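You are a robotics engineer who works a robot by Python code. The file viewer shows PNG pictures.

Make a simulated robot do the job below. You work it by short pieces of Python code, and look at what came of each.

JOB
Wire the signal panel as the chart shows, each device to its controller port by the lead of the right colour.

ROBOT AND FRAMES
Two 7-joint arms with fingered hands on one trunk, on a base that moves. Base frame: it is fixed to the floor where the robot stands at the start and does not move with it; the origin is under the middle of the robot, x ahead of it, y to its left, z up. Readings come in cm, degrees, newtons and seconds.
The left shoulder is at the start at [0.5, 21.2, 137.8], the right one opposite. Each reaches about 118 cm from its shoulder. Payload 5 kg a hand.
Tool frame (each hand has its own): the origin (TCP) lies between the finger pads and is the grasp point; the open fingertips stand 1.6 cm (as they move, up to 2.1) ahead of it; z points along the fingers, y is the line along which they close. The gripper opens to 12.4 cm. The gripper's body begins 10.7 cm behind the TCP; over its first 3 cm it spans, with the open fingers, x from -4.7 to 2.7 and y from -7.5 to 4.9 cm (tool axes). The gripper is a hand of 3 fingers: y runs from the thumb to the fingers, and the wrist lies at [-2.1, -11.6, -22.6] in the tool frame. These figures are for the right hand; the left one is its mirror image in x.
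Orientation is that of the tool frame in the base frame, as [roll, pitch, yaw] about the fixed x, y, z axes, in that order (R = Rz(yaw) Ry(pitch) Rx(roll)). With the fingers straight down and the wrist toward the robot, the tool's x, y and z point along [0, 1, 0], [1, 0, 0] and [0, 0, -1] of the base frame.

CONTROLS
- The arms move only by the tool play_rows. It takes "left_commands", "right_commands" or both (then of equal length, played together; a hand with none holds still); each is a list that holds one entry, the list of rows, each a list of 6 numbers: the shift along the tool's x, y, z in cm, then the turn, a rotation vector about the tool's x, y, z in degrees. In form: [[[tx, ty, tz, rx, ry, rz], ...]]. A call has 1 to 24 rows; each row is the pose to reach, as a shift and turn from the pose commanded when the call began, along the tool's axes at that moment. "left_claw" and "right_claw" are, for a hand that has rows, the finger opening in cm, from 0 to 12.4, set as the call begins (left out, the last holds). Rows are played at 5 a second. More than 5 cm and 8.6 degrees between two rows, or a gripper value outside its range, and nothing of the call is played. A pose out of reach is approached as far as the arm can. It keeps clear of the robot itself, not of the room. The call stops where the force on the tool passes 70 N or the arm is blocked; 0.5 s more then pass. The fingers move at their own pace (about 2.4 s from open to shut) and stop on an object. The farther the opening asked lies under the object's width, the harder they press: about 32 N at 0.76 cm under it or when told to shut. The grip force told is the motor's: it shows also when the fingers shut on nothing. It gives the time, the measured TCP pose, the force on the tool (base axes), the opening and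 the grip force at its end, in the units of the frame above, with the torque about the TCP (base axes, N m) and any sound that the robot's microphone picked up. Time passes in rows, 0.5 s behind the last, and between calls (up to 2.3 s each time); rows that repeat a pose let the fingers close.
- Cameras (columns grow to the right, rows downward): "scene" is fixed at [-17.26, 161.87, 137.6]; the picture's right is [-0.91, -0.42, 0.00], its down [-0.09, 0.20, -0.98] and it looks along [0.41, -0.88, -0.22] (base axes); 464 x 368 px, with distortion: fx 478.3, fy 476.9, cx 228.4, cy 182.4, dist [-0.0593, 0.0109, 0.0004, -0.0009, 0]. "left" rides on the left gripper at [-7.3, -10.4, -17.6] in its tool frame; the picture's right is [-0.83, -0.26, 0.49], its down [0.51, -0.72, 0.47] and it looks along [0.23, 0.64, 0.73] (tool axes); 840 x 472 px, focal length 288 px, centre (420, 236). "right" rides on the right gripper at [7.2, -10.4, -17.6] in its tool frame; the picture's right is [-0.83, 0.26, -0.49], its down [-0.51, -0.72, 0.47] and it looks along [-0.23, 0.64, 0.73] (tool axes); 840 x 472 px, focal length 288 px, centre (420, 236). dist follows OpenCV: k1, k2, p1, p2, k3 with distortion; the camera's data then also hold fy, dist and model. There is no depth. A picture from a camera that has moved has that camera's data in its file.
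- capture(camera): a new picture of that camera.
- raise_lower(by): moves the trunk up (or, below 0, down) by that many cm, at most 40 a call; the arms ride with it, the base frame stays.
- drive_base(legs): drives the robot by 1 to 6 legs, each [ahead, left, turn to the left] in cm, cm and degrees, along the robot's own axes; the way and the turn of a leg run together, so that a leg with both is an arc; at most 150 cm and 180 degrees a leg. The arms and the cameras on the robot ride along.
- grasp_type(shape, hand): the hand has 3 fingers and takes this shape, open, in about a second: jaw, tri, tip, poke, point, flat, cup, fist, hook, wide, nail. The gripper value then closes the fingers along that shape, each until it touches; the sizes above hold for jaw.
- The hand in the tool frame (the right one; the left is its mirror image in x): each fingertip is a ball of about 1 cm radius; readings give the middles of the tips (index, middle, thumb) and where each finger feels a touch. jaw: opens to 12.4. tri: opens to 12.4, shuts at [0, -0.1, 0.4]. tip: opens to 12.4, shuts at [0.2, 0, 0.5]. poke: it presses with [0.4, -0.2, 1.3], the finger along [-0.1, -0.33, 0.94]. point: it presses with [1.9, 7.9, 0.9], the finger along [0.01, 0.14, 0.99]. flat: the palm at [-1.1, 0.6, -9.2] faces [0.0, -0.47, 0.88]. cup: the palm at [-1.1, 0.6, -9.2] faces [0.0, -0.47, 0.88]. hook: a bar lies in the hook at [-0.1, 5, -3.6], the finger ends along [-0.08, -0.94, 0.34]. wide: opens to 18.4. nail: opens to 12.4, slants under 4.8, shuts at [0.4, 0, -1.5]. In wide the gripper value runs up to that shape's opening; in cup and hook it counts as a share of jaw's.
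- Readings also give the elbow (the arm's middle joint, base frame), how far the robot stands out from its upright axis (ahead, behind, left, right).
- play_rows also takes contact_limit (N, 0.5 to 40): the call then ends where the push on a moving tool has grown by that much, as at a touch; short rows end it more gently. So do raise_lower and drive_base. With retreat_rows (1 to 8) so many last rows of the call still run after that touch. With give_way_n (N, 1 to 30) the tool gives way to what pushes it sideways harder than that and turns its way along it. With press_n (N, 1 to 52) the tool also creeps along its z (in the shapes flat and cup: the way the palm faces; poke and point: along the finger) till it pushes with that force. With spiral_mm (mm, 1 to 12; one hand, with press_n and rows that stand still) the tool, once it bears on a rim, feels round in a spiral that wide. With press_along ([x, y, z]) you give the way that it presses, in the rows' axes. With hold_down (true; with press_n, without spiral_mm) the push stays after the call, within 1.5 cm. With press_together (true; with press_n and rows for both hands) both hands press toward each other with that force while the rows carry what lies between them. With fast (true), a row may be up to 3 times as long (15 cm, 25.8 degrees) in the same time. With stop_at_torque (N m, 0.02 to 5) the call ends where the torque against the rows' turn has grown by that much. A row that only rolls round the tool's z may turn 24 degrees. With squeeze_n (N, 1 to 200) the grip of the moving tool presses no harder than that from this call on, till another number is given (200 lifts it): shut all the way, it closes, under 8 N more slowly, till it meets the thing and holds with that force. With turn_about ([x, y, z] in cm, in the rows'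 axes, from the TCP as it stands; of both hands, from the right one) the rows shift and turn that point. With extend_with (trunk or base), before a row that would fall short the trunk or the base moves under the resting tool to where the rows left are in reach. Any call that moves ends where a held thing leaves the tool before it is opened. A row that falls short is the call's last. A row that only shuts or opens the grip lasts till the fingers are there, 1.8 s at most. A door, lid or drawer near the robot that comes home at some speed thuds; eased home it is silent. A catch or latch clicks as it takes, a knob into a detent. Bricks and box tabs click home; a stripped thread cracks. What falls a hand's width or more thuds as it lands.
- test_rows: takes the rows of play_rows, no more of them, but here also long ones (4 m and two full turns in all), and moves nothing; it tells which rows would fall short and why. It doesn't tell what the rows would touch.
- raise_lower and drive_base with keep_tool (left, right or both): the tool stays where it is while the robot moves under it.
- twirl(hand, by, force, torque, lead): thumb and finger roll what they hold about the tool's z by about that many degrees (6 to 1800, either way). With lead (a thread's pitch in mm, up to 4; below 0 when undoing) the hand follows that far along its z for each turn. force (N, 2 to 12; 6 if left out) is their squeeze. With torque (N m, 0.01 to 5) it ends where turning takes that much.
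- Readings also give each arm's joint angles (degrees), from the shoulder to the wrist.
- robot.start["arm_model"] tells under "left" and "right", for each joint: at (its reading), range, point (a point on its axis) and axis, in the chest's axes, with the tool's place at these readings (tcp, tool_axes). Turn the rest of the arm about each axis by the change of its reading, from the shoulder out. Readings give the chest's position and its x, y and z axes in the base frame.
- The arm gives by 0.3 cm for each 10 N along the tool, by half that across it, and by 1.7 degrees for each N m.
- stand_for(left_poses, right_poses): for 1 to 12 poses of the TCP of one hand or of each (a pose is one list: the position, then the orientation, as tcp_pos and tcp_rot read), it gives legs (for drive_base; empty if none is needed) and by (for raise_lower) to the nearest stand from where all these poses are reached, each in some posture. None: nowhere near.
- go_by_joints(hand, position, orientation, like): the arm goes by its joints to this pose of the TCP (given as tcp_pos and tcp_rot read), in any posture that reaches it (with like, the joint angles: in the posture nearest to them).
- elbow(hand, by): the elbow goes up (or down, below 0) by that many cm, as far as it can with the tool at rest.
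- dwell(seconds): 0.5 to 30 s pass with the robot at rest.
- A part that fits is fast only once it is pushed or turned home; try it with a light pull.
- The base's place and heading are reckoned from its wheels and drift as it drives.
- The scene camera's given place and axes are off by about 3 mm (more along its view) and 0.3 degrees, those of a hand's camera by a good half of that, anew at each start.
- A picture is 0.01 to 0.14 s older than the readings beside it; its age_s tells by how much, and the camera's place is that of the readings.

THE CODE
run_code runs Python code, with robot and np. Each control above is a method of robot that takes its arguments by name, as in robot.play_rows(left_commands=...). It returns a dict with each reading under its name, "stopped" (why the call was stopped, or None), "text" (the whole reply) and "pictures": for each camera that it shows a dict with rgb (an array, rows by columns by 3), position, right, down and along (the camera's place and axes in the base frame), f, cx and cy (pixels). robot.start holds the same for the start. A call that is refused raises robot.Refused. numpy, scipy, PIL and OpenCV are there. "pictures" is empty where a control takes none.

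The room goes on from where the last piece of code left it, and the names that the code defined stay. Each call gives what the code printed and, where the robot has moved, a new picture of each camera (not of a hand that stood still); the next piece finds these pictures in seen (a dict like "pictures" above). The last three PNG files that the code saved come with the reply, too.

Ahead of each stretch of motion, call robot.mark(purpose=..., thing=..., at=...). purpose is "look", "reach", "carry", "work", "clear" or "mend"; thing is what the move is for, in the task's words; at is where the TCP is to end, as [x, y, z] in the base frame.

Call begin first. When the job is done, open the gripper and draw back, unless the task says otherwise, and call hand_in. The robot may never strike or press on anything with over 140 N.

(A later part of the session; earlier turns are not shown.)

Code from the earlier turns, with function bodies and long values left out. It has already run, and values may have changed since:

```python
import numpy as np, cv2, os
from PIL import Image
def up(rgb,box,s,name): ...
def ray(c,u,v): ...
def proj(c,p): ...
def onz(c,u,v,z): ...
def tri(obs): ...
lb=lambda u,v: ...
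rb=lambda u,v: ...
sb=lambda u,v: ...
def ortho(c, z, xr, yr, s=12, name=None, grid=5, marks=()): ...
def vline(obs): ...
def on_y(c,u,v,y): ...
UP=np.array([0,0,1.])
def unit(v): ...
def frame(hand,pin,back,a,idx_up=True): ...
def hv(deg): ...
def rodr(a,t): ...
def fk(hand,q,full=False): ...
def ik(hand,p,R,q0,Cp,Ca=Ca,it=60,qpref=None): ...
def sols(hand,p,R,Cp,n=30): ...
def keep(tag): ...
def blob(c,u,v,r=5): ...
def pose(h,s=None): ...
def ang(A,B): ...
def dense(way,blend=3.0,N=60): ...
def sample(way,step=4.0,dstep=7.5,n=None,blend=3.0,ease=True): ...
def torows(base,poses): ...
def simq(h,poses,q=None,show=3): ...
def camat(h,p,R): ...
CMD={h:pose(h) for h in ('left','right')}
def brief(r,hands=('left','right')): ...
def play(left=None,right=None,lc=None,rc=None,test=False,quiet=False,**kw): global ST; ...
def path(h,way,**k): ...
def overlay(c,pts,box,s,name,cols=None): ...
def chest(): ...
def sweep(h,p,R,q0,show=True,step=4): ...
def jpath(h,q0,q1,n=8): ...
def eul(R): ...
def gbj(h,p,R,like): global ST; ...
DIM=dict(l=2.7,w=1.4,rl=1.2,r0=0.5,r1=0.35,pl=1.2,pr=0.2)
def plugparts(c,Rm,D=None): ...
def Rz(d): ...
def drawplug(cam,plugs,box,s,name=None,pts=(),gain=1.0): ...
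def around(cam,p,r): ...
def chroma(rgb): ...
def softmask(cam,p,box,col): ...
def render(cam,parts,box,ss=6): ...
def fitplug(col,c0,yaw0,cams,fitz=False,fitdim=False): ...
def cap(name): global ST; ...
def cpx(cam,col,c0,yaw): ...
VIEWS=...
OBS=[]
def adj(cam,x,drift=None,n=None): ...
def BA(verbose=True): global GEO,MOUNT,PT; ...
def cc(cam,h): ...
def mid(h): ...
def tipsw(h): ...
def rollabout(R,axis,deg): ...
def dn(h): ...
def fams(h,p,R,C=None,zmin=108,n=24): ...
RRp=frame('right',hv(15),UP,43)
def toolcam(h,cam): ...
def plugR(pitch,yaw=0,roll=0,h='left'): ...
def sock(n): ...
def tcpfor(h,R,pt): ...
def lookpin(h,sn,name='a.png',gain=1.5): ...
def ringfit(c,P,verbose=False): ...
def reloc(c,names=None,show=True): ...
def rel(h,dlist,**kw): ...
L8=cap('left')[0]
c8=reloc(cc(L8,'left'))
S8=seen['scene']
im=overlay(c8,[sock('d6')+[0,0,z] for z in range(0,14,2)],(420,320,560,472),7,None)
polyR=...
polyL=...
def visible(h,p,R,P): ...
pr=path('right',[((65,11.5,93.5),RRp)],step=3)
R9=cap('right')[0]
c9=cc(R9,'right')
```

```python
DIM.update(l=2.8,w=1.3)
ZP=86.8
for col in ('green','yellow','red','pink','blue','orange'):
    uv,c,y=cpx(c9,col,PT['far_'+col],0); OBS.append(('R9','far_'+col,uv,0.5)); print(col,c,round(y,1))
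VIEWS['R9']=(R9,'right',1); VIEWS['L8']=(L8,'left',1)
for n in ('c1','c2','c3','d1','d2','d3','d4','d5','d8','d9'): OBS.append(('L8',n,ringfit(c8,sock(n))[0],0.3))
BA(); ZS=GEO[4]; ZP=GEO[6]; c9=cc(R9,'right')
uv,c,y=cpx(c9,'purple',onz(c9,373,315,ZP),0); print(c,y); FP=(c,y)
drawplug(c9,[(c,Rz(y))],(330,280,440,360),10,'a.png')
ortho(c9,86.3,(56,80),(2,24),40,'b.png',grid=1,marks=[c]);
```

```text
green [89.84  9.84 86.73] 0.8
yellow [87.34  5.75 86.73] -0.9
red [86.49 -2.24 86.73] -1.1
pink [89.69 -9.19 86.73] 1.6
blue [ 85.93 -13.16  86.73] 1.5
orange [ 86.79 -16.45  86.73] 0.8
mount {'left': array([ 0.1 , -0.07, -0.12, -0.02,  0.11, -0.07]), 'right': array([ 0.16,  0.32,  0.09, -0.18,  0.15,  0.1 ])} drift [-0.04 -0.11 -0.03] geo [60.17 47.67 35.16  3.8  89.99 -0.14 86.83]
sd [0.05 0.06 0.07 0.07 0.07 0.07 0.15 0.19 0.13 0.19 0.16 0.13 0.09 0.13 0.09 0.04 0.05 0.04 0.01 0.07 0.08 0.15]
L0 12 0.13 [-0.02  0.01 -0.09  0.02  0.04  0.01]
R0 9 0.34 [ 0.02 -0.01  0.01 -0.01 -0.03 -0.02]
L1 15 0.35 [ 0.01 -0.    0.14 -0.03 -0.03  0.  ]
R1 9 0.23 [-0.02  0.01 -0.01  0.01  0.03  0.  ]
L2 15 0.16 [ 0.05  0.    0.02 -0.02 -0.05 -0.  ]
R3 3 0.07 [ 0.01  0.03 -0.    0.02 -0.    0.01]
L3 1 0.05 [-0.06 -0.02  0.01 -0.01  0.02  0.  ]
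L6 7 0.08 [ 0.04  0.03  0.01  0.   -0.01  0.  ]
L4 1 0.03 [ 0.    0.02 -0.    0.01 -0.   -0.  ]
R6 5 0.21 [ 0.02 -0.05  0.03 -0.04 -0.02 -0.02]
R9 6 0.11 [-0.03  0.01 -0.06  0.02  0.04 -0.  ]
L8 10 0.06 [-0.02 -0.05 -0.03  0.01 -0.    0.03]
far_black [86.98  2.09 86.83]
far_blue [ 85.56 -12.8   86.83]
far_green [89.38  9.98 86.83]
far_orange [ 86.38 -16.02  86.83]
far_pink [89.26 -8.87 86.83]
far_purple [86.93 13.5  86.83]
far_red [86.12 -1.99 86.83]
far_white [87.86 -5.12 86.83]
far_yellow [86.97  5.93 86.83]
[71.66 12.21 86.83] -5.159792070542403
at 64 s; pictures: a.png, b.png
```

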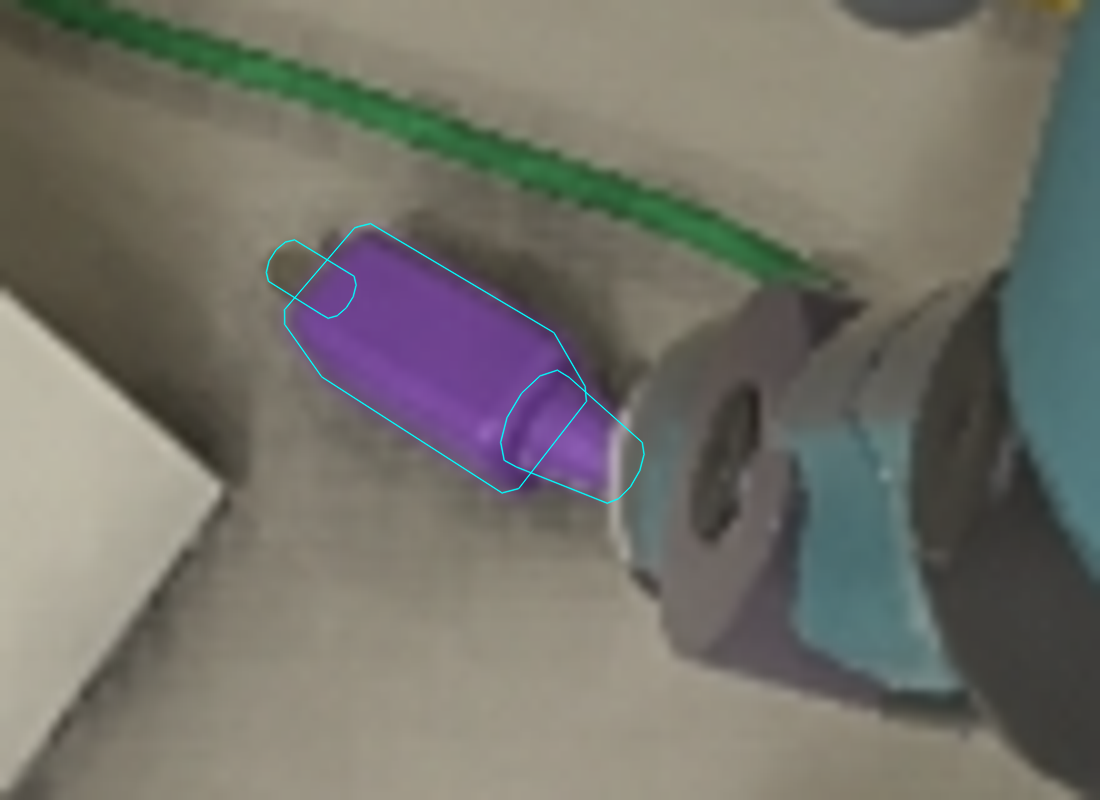

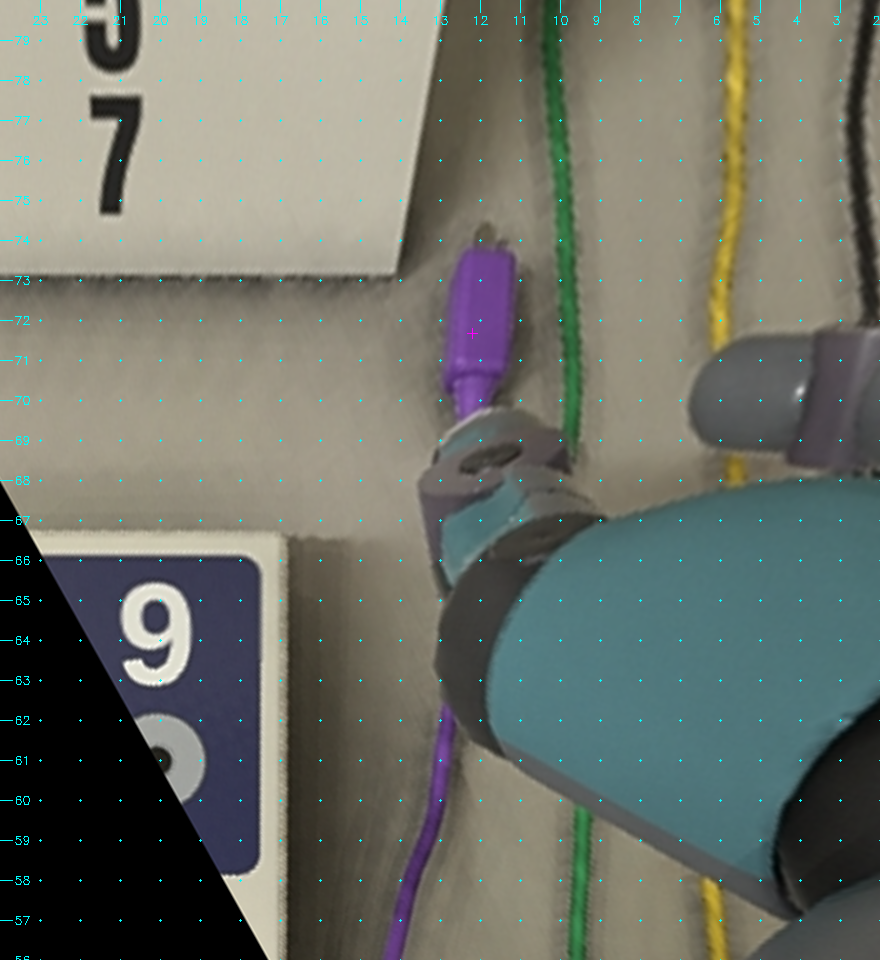

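```python
def down_to(h,c,yaw,a=45,side=0.0,back=0.15,dyaw=0.0,via=None,claw=None,lim=3):
    """side: shift of the pinch centre to the left of the pin direction"""
    R=frame(h,hv(yaw+dyaw),UP,a); m=np.array([0.1 if h=='right' else -0.1,-0.05,0.45])
    g=np.array([c[0],c[1],87.2])-back*hv(yaw)+side*hv(yaw+90)-R@m
    ps=path(h,(via or [])+[(g+[0,0,2.2],R),(g+[0,0,1.0],R)],step=2.5,blend=1.0,ease=False)+[(g+[0,0,z],R) for z in (0.6,0.3,0.1,-0.05,-0.2)]
    r=play(ps if h=='left' else None,ps if h=='right' else None,contact_limit=lim,**({} if claw is None else {h[0]+'c':claw}))
    CMD[h]=(pose(h)[0],R); print('tips',np.array(tipsw(h))[[0,2]]); return r
def zoomhand(h,name='a.png',plugs=(),gain=1.3):
    c=cc(cap(h)[0],h); drawplug(c,list(plugs),(380,255,480,345) if h=='left' else (360,255,460,345),9,name,pts=tipsw(h),gain=gain); return c
r=down_to('right',FP[0],FP[1],side=0.5,dyaw=6)
c=zoomhand('right',plugs=[(FP[0],Rz(FP[1]))])
```

```text
right err [0.17 0.08 0.37] 0.14
t 68.8 stopped: stopped in row 9 (right hand): the force on the tool changed by as much as was asked; the commanded pose now lies on the row's line, as far along as the tool got
right p [71.34, 12.74, 87.62] rot [-179.9, -45.1, 0.7] F [0.6, -0.4, 1.3] w 2.41 g 0.1 q [25.3, 0.0, -34.8, 91.3, -44.4, -92.8, 131.4] elb [18.31, -1.24, 93.1]
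  | right_touch: [-, -, [-0.69, -2.63, 1.58]]
  | right joints allow a turn about the tool's z of: [80.0, -210.0]
  | stops so far: 1
  | stopped in row 9 (right hand): the force on the tool changed by as much as was asked; the commanded pose now lies on the row's line, as far along as the tool got
tips [[71.77 10.44 87.43]
 [71.56 15.11 87.28]]
at 69 s; pictures: scene, right, a.png
```

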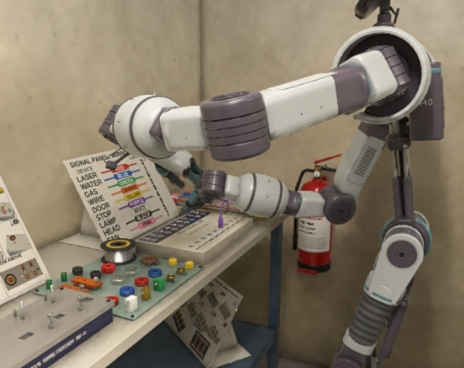

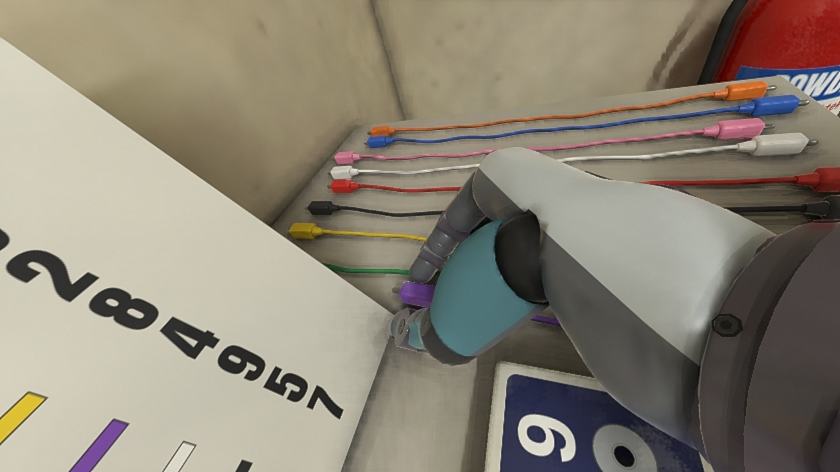

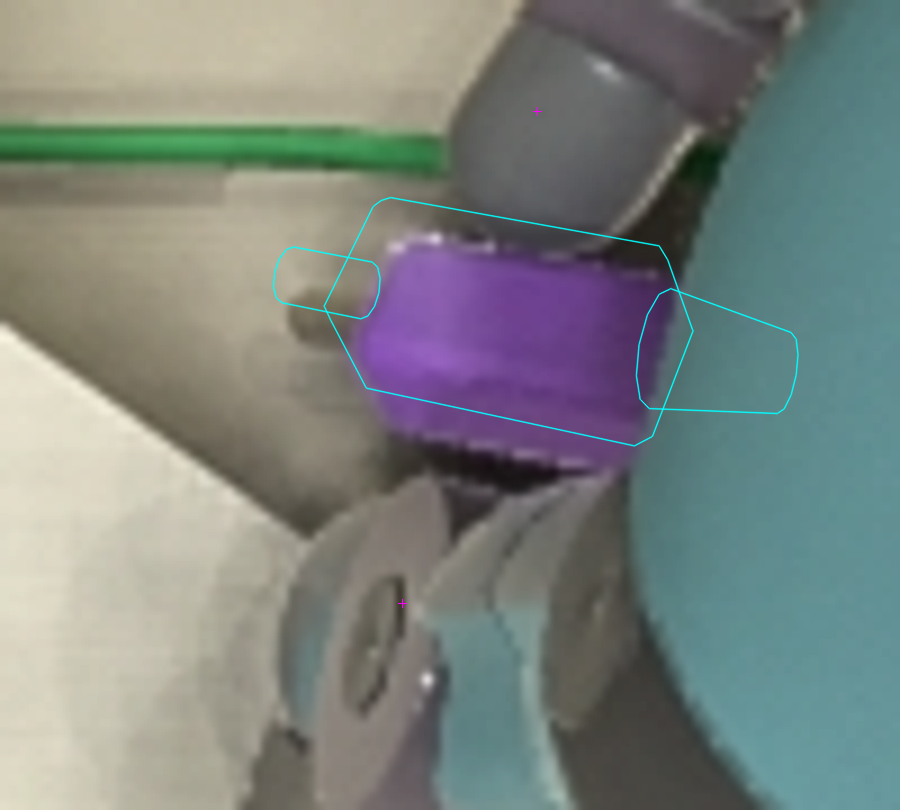

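```python
def grab(h,shift=(0,0,0),n=7,sq=22):
    p,R=CMD[h]; ps=[(p+np.array(shift,float),R)]*n
    r=play(ps if h=='left' else None,ps if h=='right' else None,squeeze_n=sq,press_n=3,press_along=dn(h),**{h[0]+'c':0})
    print(r[h+'_fingertips'],'tips',np.array(tipsw(h))[[0,2]]); return r
r=grab('right',(-0.15,0,0))
c=zoomhand('right')
```

```text
right err [-0.13  0.09  0.05] 0.22
t 70.8 stopped: None
right p [71.06, 12.83, 87.67] rot [-179.9, -45.2, 0.7] F [0.6, -1.4, 5.9] w 0.75 g 22.1 q [25.1, -0.1, -34.8, 91.4, -44.6, -92.8, 131.5] elb [18.0, -0.96, 93.26]
  | left_mean force: [0.06, 0.01, -0.19]
  | right_mean force: [0.36, 0.2, 3.04]
  | right_touch: [[0.56, 0.6, 0.58], -, [-0.19, -0.84, 0.78]]
  | right joints allow a turn about the tool's z of: [80.0, -210.0]
  | stops so far: 1
[[0.97, 1.19, 0.51], [-1.34, -0.42, -7.02], [-0.09, -1.41, 0.32]] tips [[72.12 11.65 88.  ]
 [71.2  14.24 87.38]]
at 71 s; pictures: scene, right, a.png
```

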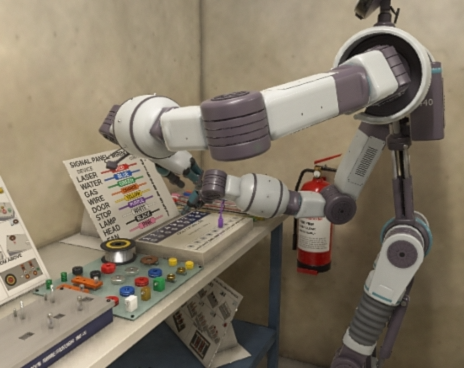

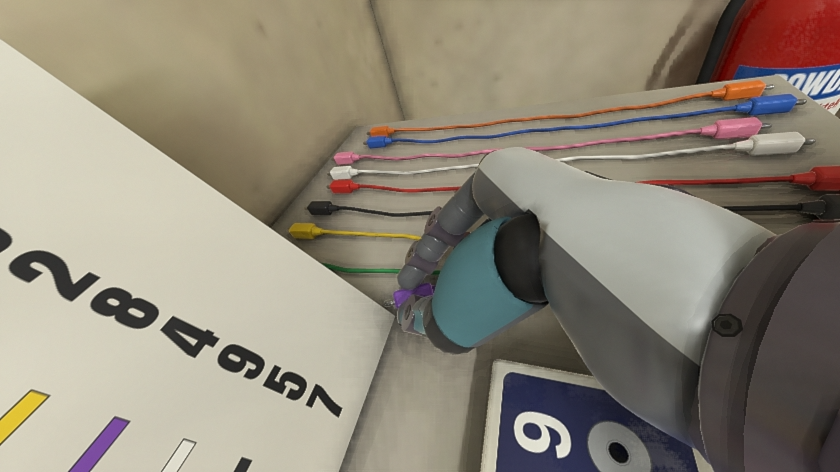

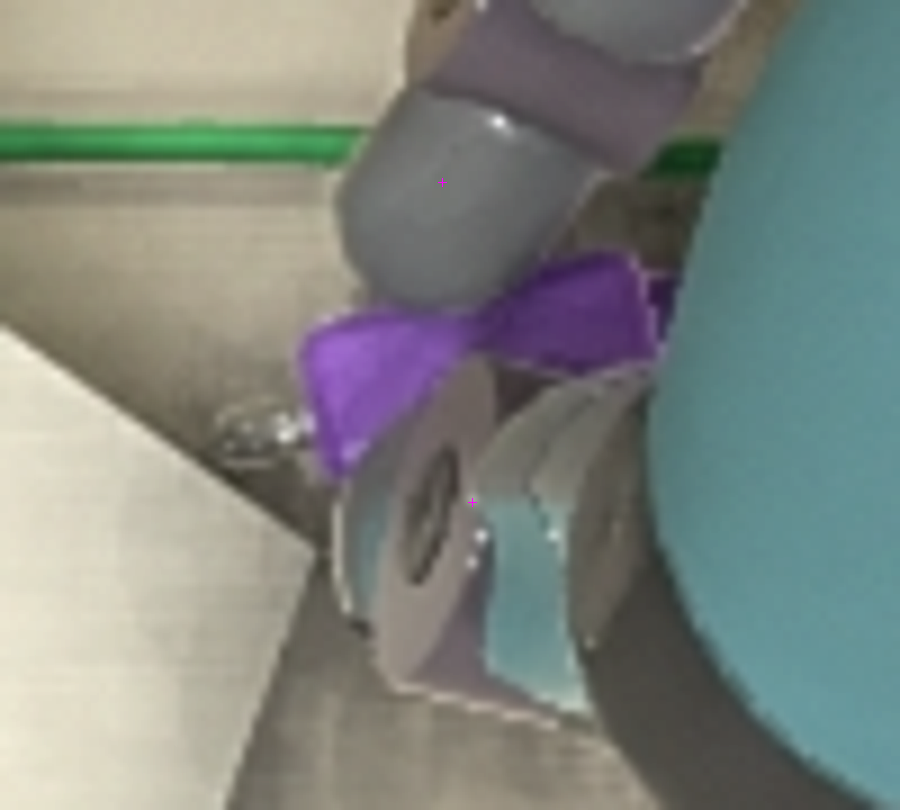

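```python
robot.mark(purpose='mend',thing='purple lead, far plug: grip anew',at=[71,12.8,87.6])
p,R=pose('right'); CMD['right']=(p,R)
pr=[(p+[0,0,0.1],R)]*3+sample([(p+[0,0,0.1],R),(p+[-1,0,2.5],R),(np.array([66.5,12,93.]),R)],step=2.5,blend=1)
r=play(None,pr,rc=2.6)
ST=robot.grasp_type(shape='nail',hand='right'); print(ST['right_fingertips'],ST['right_gripper_width'])
r=play(None,[CMD['right']]*9,rc=2.3); print(r['right_fingertips'])
c=zoomhand('right')
```

```text
right err [ 0.04 -0.13 -0.18] 0.08
t 74.1 stopped: None
right p [66.54, 11.87, 92.82] rot [-179.8, -45.2, 0.6] F [0.5, 0.5, 0.4] w 2.75 g 0.0 q [22.3, 1.4, -35.4, 102.9, -45.5, -99.0, 126.0] elb [15.57, -2.33, 92.43]
  | right joints allow a turn about the tool's z of: [80.0, -210.0]
  | stops so far: 1
[[-0.04, 7.02, 0.23], [-1.34, -0.43, -5.7], [-0.06, -7.08, 0.28]] 12.09
right err [ 0.09 -0.12 -0.15] 0.0
t 79.0 stopped: None
right p [66.59, 11.88, 92.85] rot [-179.9, -45.2, 0.7] F [-0.6, 0.3, -0.1] w 2.25 g 0.0 q [22.4, 1.4, -35.4, 102.8, -45.6, -99.0, 126.0] elb [15.87, -2.21, 92.32]
  | left_mean force: [-0.07, 0.1, 0.07]
  | right_mean force: [0.06, 0.08, -0.07]
  | right joints allow a turn about the tool's z of: [80.0, -210.0]
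  | stops so far: 1
[[0.56, 2.15, -1.41], [-1.31, -0.45, -5.74], [0.23, -2.23, -1.69]]
at 79 s; pictures: scene, right, a.png
```

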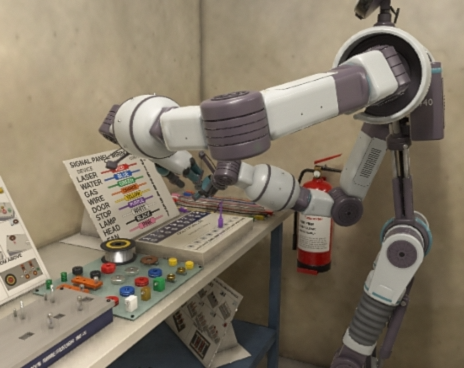

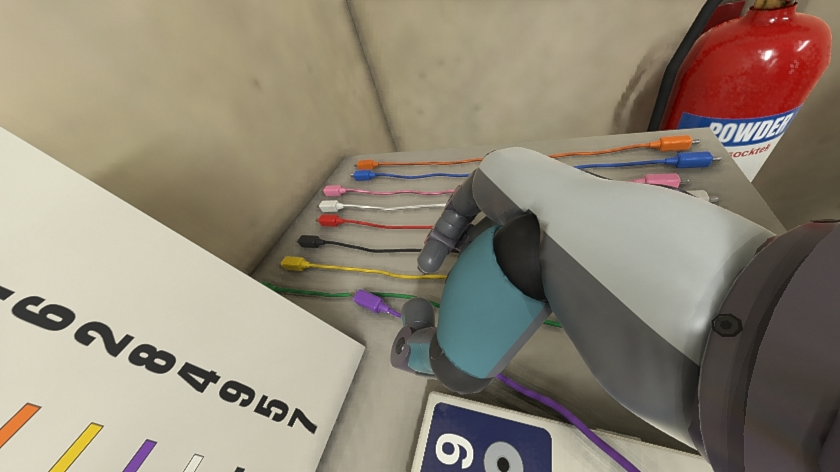

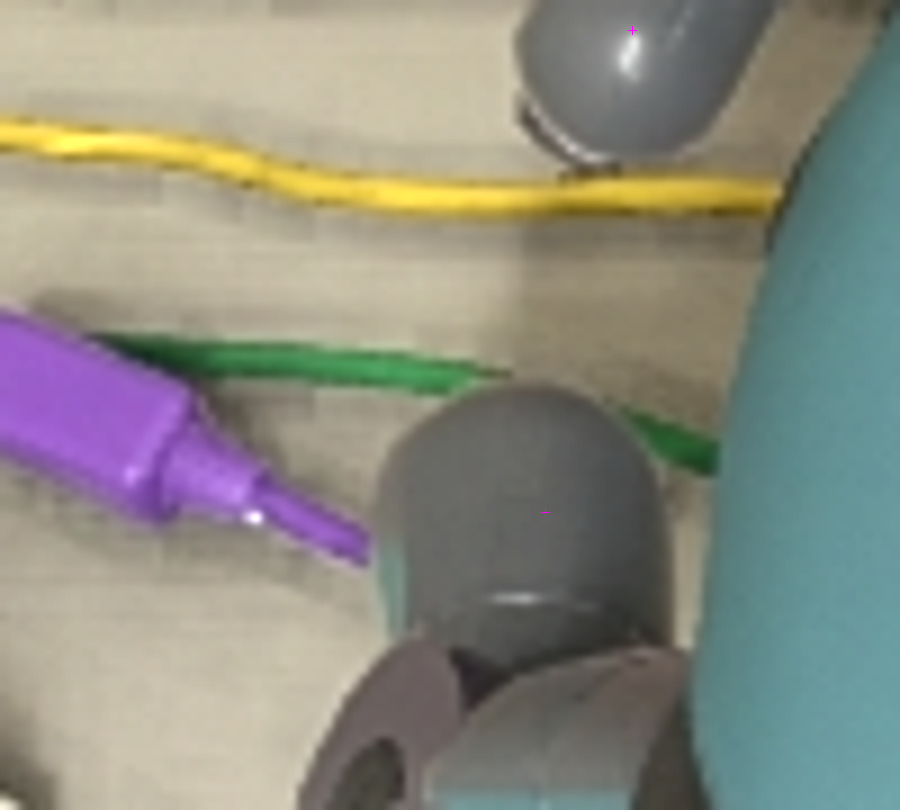

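```python
c10=c
uv,c,y=cpx(c10,'purple',onz(c10,368,301,ZP),-15); print(c,y); FP=(c,y)
drawplug(c10,[(c,Rz(y))],(330,270,440,350),10,'a.png')
ortho(c10,86.3,(54,80),(2,24),36,'b.png',grid=1,marks=[c]);
overlay(seen['scene'],[],(160,160,290,260),10,'c.png');
```

```text
[74.33  9.89 86.83] -14.700073958369446
at 79 s; pictures: a.png, b.png, c.png
```

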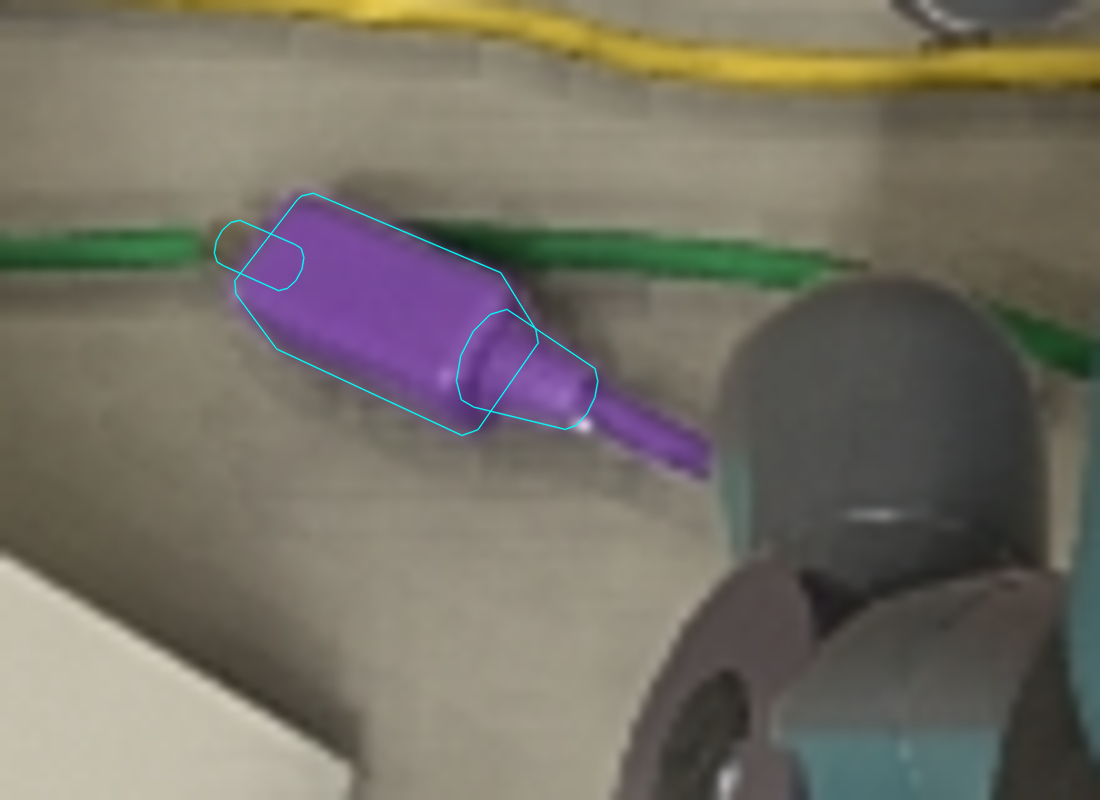

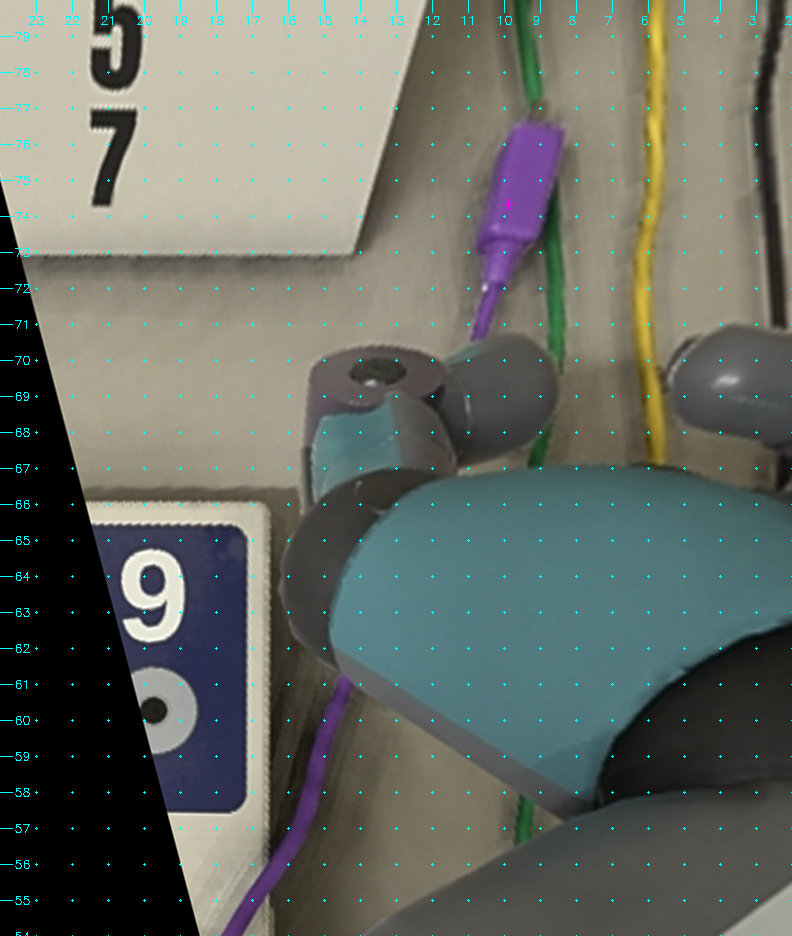

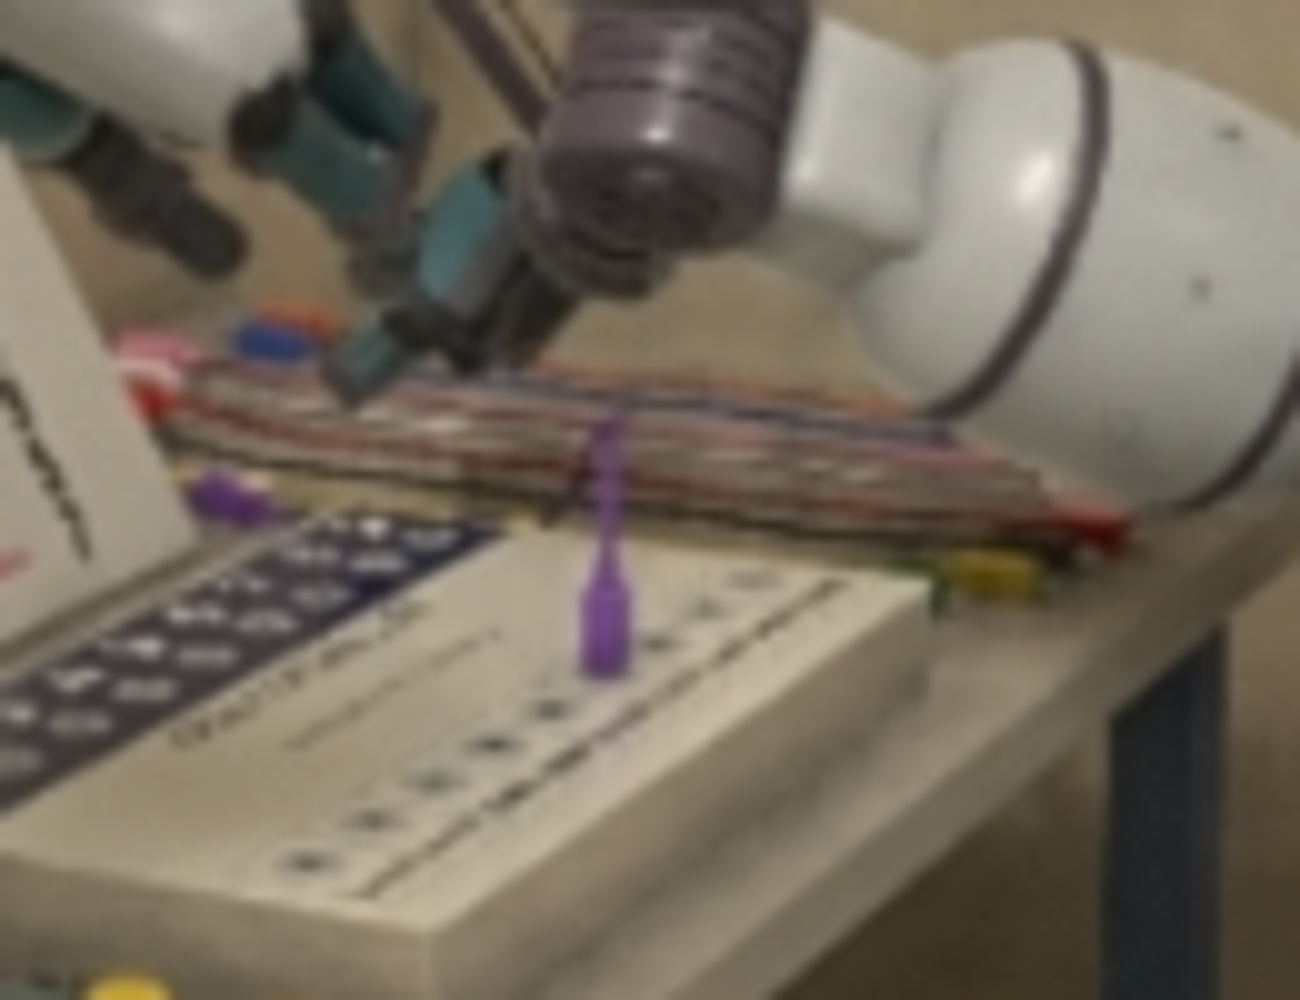

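```python
def pickR(h,yaw,a=45,roll=6):
    R=frame(h,hv(yaw),UP,a); return rollabout(R,np.cross(R[:,1],-UP),roll)
MID={'right':np.array([0.15,-0.15,0.42]),'left':np.array([-0.2,-0.2,0.42])}
def down_to(h,c,yaw,a=45,roll=6,side=0.0,back=0.1,via=None,claw=None,lim=3):
    R=pickR(h,yaw,a,roll)
    g=np.array([c[0],c[1],87.3])-back*hv(yaw)+side*hv(yaw+90)-R@MID[h]
    ps=path(h,(via or [])+[(g+[0,0,2.0],R),(g+[0,0,1.0],R)],step=2.5,blend=1.0,ease=False)+[(g+[0,0,z],R) for z in (0.6,0.35,0.15,0,-0.15,-0.3)]
    r=play(ps if h=='left' else None,ps if h=='right' else None,contact_limit=lim,**({} if claw is None else {h[0]+'c':claw}))
    CMD[h]=(pose(h)[0],R); print('tips',np.array(tipsw(h))[[0,2]]); return r
ST=robot.grasp_type(shape='tip',hand='right')
R=pickR('right',0,50,6)
r=play(None,path('right',[((69,9.5,92.3),R)],n=9),rc=2.6); print(r['right_fingertips'])
c11=cc(cap('right')[0],'right')
uv,c,y=cpx(c11,'purple',np.array([74.15,10.03,87.05]),-15); print(c,y)
drawplug(c11,[(c,Rz(y))],(330,260,440,350),10,'a.png',pts=tipsw('right'));
```

```text
right err [-0.01 -0.16 -0.02] 0.2
t 82.3 stopped: None
right p [68.99, 9.34, 92.28] rot [-170.9, -49.6, -6.8] F [0.1, 0.4, -0.1] w 2.59 g 0.0 q [21.3, 2.5, -31.3, 102.4, -42.3, -92.0, 131.4] elb [15.2, -3.43, 92.21]
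  | right joints allow a turn about the tool's z of: [90.0, -220.0]
  | stops so far: 1
[[0.35, 1.45, 0.27], [-1.33, -0.41, -5.91], [0.12, -1.9, 0.2]]
[74.6  10.02 87.05] -18.45560256170612
at 82 s; pictures: scene, right, a.png
```

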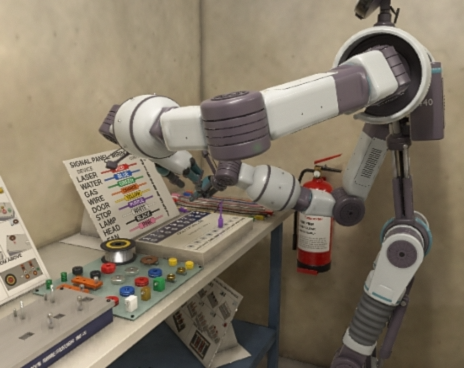

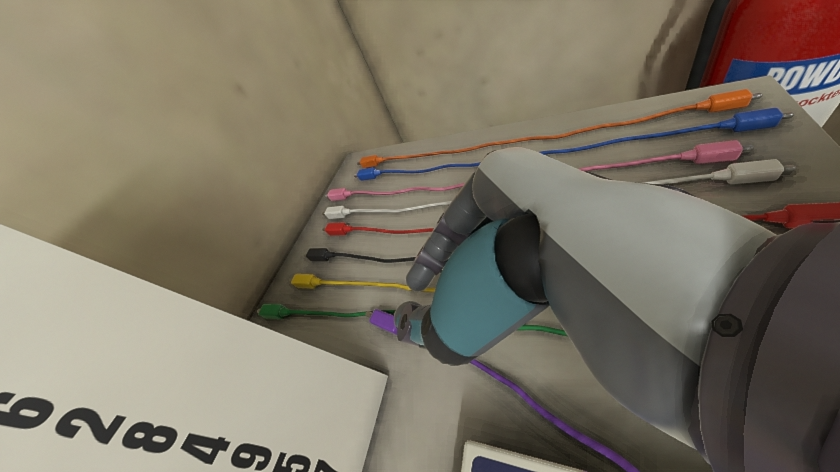

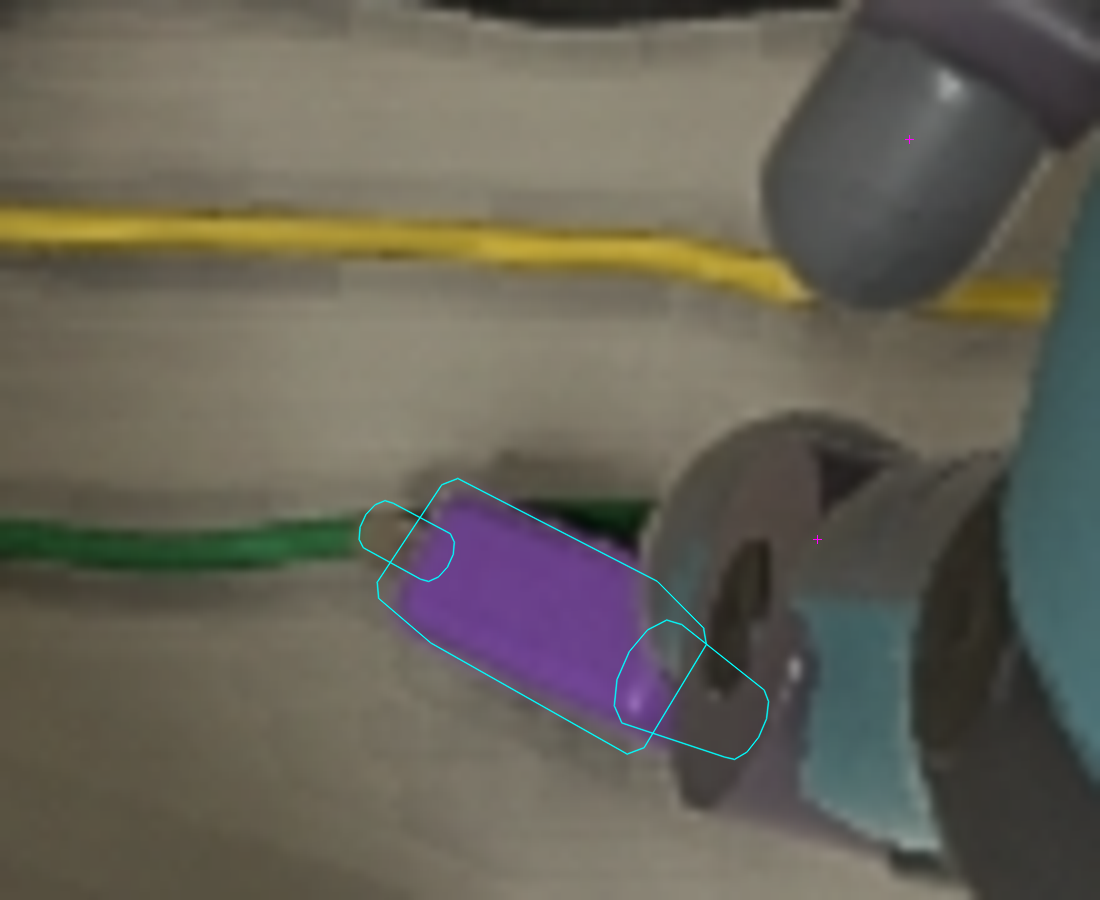

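```python
ST=robot.dwell(seconds=0.5); print(ST['right_fingertips'],ST['right_gripper_width'],ST['right_shape'],ST['left_fingertips'],ST['left_gripper_width'])
```

```text
[[0.19, 2.23, 0.44], [-1.24, -0.41, -5.68], [-0.02, -2.42, 0.19]] 2.58 tip [[-0.12, 2.58, 0.49], [1.27, -0.41, -5.66], [-0.02, -2.65, 0.31]] 3.49
at 83 s; pictures: scene
```

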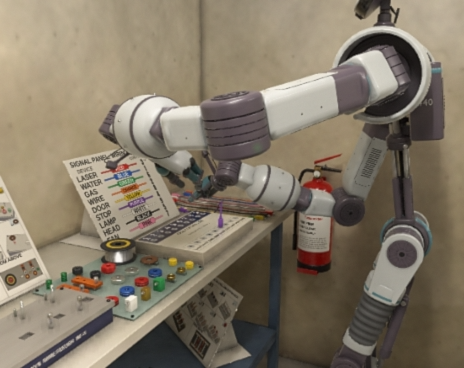

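```python
r=down_to('right',(74.3,10.15),0,a=50,roll=6)
c=zoomhand('right',plugs=[(np.array([74.3,10.15,87.05]),Rz(-17))])
```

```text
right err [-0.06 -0.09  0.54] 0.33
t 86.8 stopped: stopped in row 8 (right hand): the force on the tool changed by as much as was asked; the commanded pose now lies on the row's line, as far along as the tool got
right p [73.72, 9.89, 87.68] rot [-171.1, -49.7, -6.6] F [1.2, 0.4, 0.8] w 2.68 g 0.1 q [26.4, 3.8, -34.0, 91.4, -39.0, -88.1, 138.4] elb [19.07, -4.17, 93.37]
  | right_touch: [[-0.61, 2.3, 1.51], -, -]
  | right joints allow a turn about the tool's z of: [90.0, -220.0]
  | stops so far: 1
  | stopped in row 8 (right hand): the force on the tool changed by as much as was asked; the commanded pose now lies on the row's line, as far along as the tool got
tips [[74.19  7.69 87.32]
 [73.84 12.31 87.79]]
at 87 s; pictures: scene, right, a.png
```

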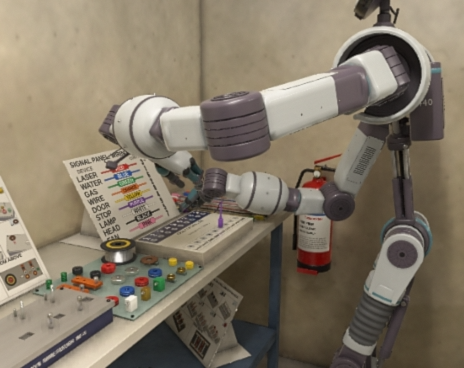

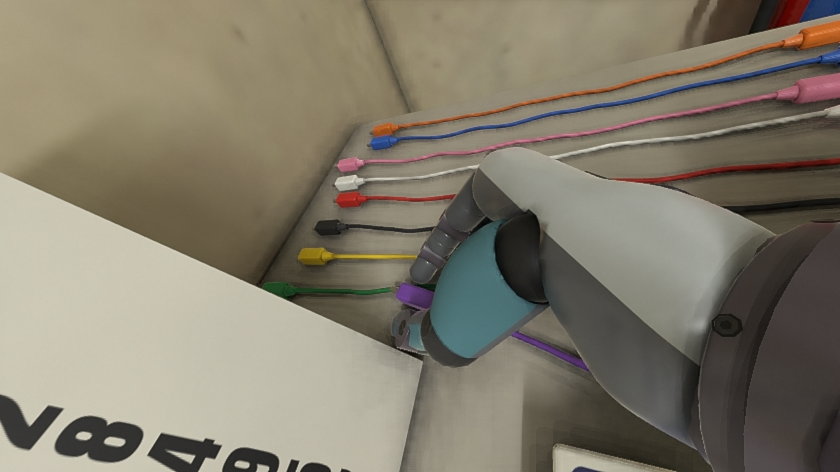

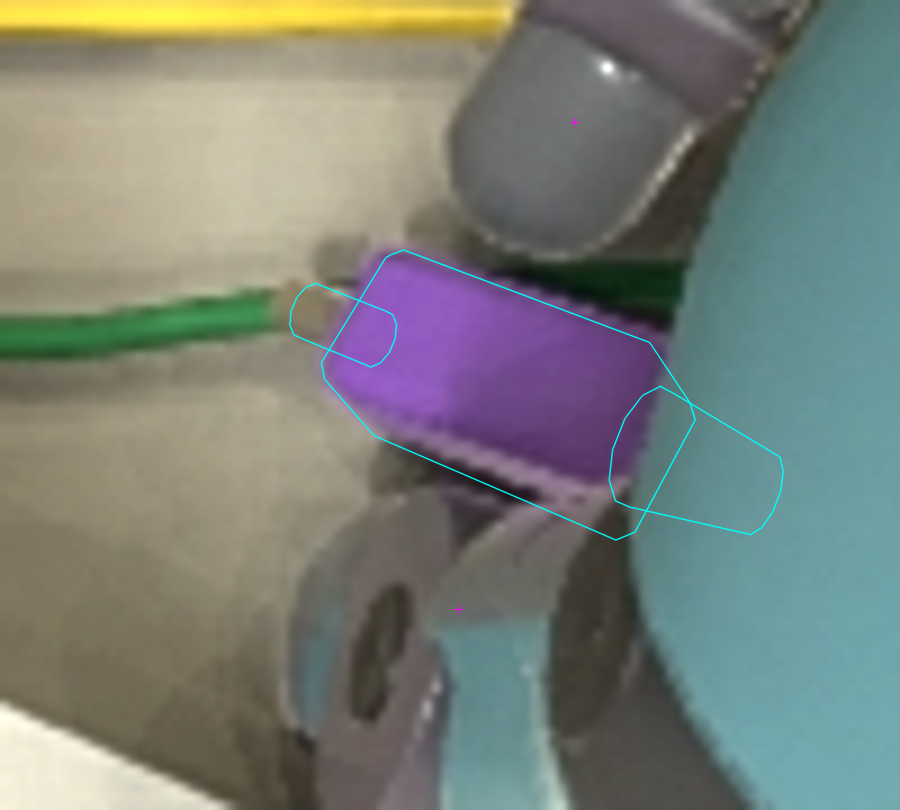

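```python
p,R=CMD['right']; it=np.array(ST['right_fingertips'][0]); R2_=pickR('right',-2,50,1.5)
p2=p+R@it-R2_@it+[0.15,0.08,0]
r=play(None,[(p2,R2_)]*2,press_n=2,press_along=dn('right'))
print(np.array(tipsw('right'))[[0,2]]); CMD['right']=(pose('right')[0],R2_)
r=grab('right',sq=8,n=8)
c=zoomhand('right')
```

```text
right err [ 0.1   0.12 -0.01] 0.19
t 87.4 stopped: None
right p [74.05, 10.13, 87.5] rot [-177.6, -49.8, -3.8] F [-0.6, 1.0, 2.2] w 2.76 g 0.0 q [27.6, 2.6, -35.4, 88.4, -43.0, -90.4, 138.8] elb [19.87, -3.3, 93.62]
  | right_touch: [-, -, [-0.88, -2.56, 1.53]]
  | right joints allow a turn about the tool's z of: [80.0, -210.0]
  | stops so far: 1
[[74.45  7.74 87.24]
 [74.27 12.55 87.43]]
right err [-0.05 -0.03 -0.02] 0.27
t 90.4 stopped: None
right p [74.0, 10.1, 87.48] rot [-177.4, -49.9, -3.8] F [0.3, 0.6, 3.4] w 0.76 g 7.3 q [27.5, 2.6, -35.4, 88.5, -43.0, -90.3, 138.9] elb [19.87, -3.3, 93.62]
  | left_mean force: [-0.07, 0.21, 0.0]
  | right_mean force: [0.23, 0.59, 2.55]
  | right_touch: [[0.19, 0.71, 0.71], -, [-0.12, -0.96, 0.53]]
  | right joints allow a turn about the tool's z of: [80.0, -210.0]
  | stops so far: 1
[[0.31, 1.48, 0.58], [-1.21, -0.25, -6.97], [0.14, -1.62, 0.38]] tips [[74.6   8.61 87.3 ]
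 [74.43 11.71 87.39]]
at 90 s; pictures: scene, right, a.png
```

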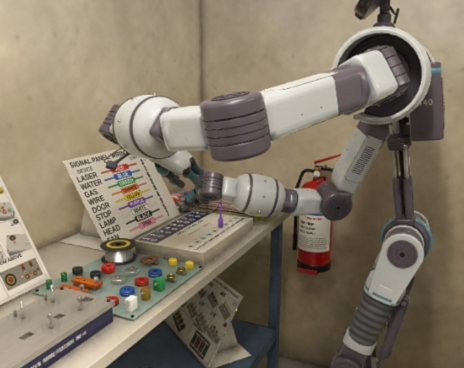

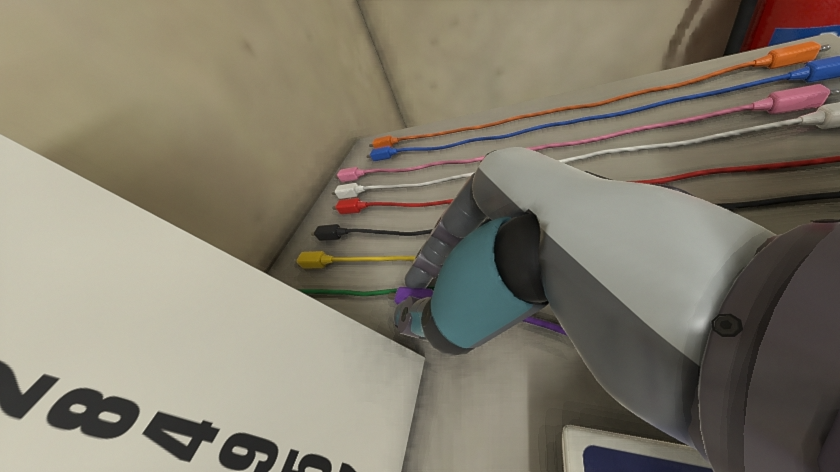

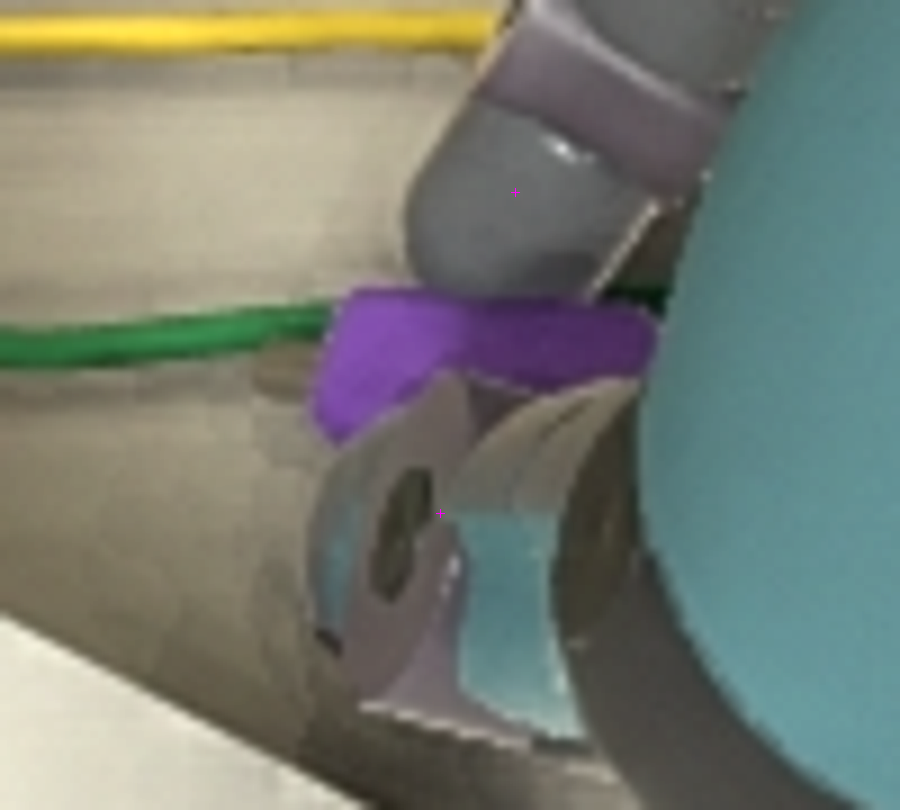

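```python
for hh in (110,125,140,155):
    R=frame('right',-UP,hv(hh),45); print('h',hh); res=sweep('right',sock('c4')+[0,0,2.3],R,[45,-10,-50,80,-60,-90,60],show=False)
    for q,E in res[::4]: print('   ',np.round(q),np.round(E))
tc=toolcam('right',cap('right')[0])
ims=[drawplug(tc,[(np.array(c),plugR(a,h='right'))],(370,275,450,330),12,None,gain=1.4) for c,a in (([0.0,-0.07,0.75],50),([0.0,-0.07,0.75],42))]
Image.fromarray(np.vstack(ims)).save('a.png')
```

```text
h 110
    [ 105.  -22. -136.   84.   60.  -82.   83.] [ 44.  17. 141.]
    [  93.  -13. -121.   84.   43.  -95.   73.] [ 46.  10. 132.]
    [  79.   -7. -106.   84.   25. -104.   60.] [ 45.   6. 122.]
    [  66.   -5.  -91.   84.    6. -107.   46.] [ 41.   4. 113.]
    [  52.   -7.  -76.   84.  -14. -106.   31.] [ 34.   6. 105.]
    [  39.  -12.  -62.   84.  -33. -100.   16.] [26.  9. 99.]
    [ 27. -20. -47.  84. -51. -90.   5.] [17. 16. 97.]
h 125
    [ 108.  -20. -138.   92.   50.  -74.   83.] [ 44.  15. 143.]
    [  95.   -9. -123.   92.   36.  -87.   69.] [ 47.   7. 134.]
    [  81.   -2. -108.   92.   20.  -95.   54.] [ 46.   2. 123.]
    [ 66.   0. -92.  92.   3. -98.  38.] [ 41.  -0. 113.]
    [ 51.  -1. -77.  92. -13. -97.  22.] [ 34.   1. 104.]
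    [ 36.  -7. -61.  92. -29. -91.   6.] [25.  5. 97.]
    [ 23. -16. -47.  92. -44. -80.  -8.] [15. 13. 95.]
h 140
    [ 114.  -21. -144.   99.   39.  -63.   87.] [ 43.  16. 147.]
    [ 101.   -8. -130.   99.   30.  -75.   70.] [ 48.   6. 139.]
    [  87.    1. -115.   99.   19.  -82.   53.] [ 47.  -1. 127.]
    [ 71.   6. -98.  99.   6. -86.  35.] [ 43.  -5. 116.]
    [ 54.   6. -81.  99.  -6. -86.  18.] [ 36.  -4. 106.]
    [ 39.   1. -65.  99. -19. -82.   0.] [27. -1. 98.]
    [ 24.  -9. -49.  99. -30. -74. -17.] [16.  7. 94.]
    [ 12. -22. -36.  99. -39. -63. -34.] [ 7. 17. 95.]
h 155
    [ 115.  -19. -147.  103.   23.  -57.   89.] [ 44.  14. 149.]
    [ 104.   -5. -133.  103.   20.  -64.   68.] [ 48.   3. 141.]
    [  89.    6. -117.  103.   14.  -69.   48.] [ 48.  -5. 129.]
    [  73.   11. -100.  103.    7.  -72.   29.] [ 44.  -9. 117.]
    [ 56.  11. -82. 103.  -1. -73.  10.] [ 37.  -9. 107.]
    [ 39.   7. -65. 103.  -8. -72.  -9.] [27. -5. 98.]
    [ 25.  -3. -49. 103. -15. -68. -29.] [17.  2. 93.]
    [ 12. -17. -35. 103. -21. -62. -49.] [ 8. 13. 93.]
at 90 s; pictures: a.png
```

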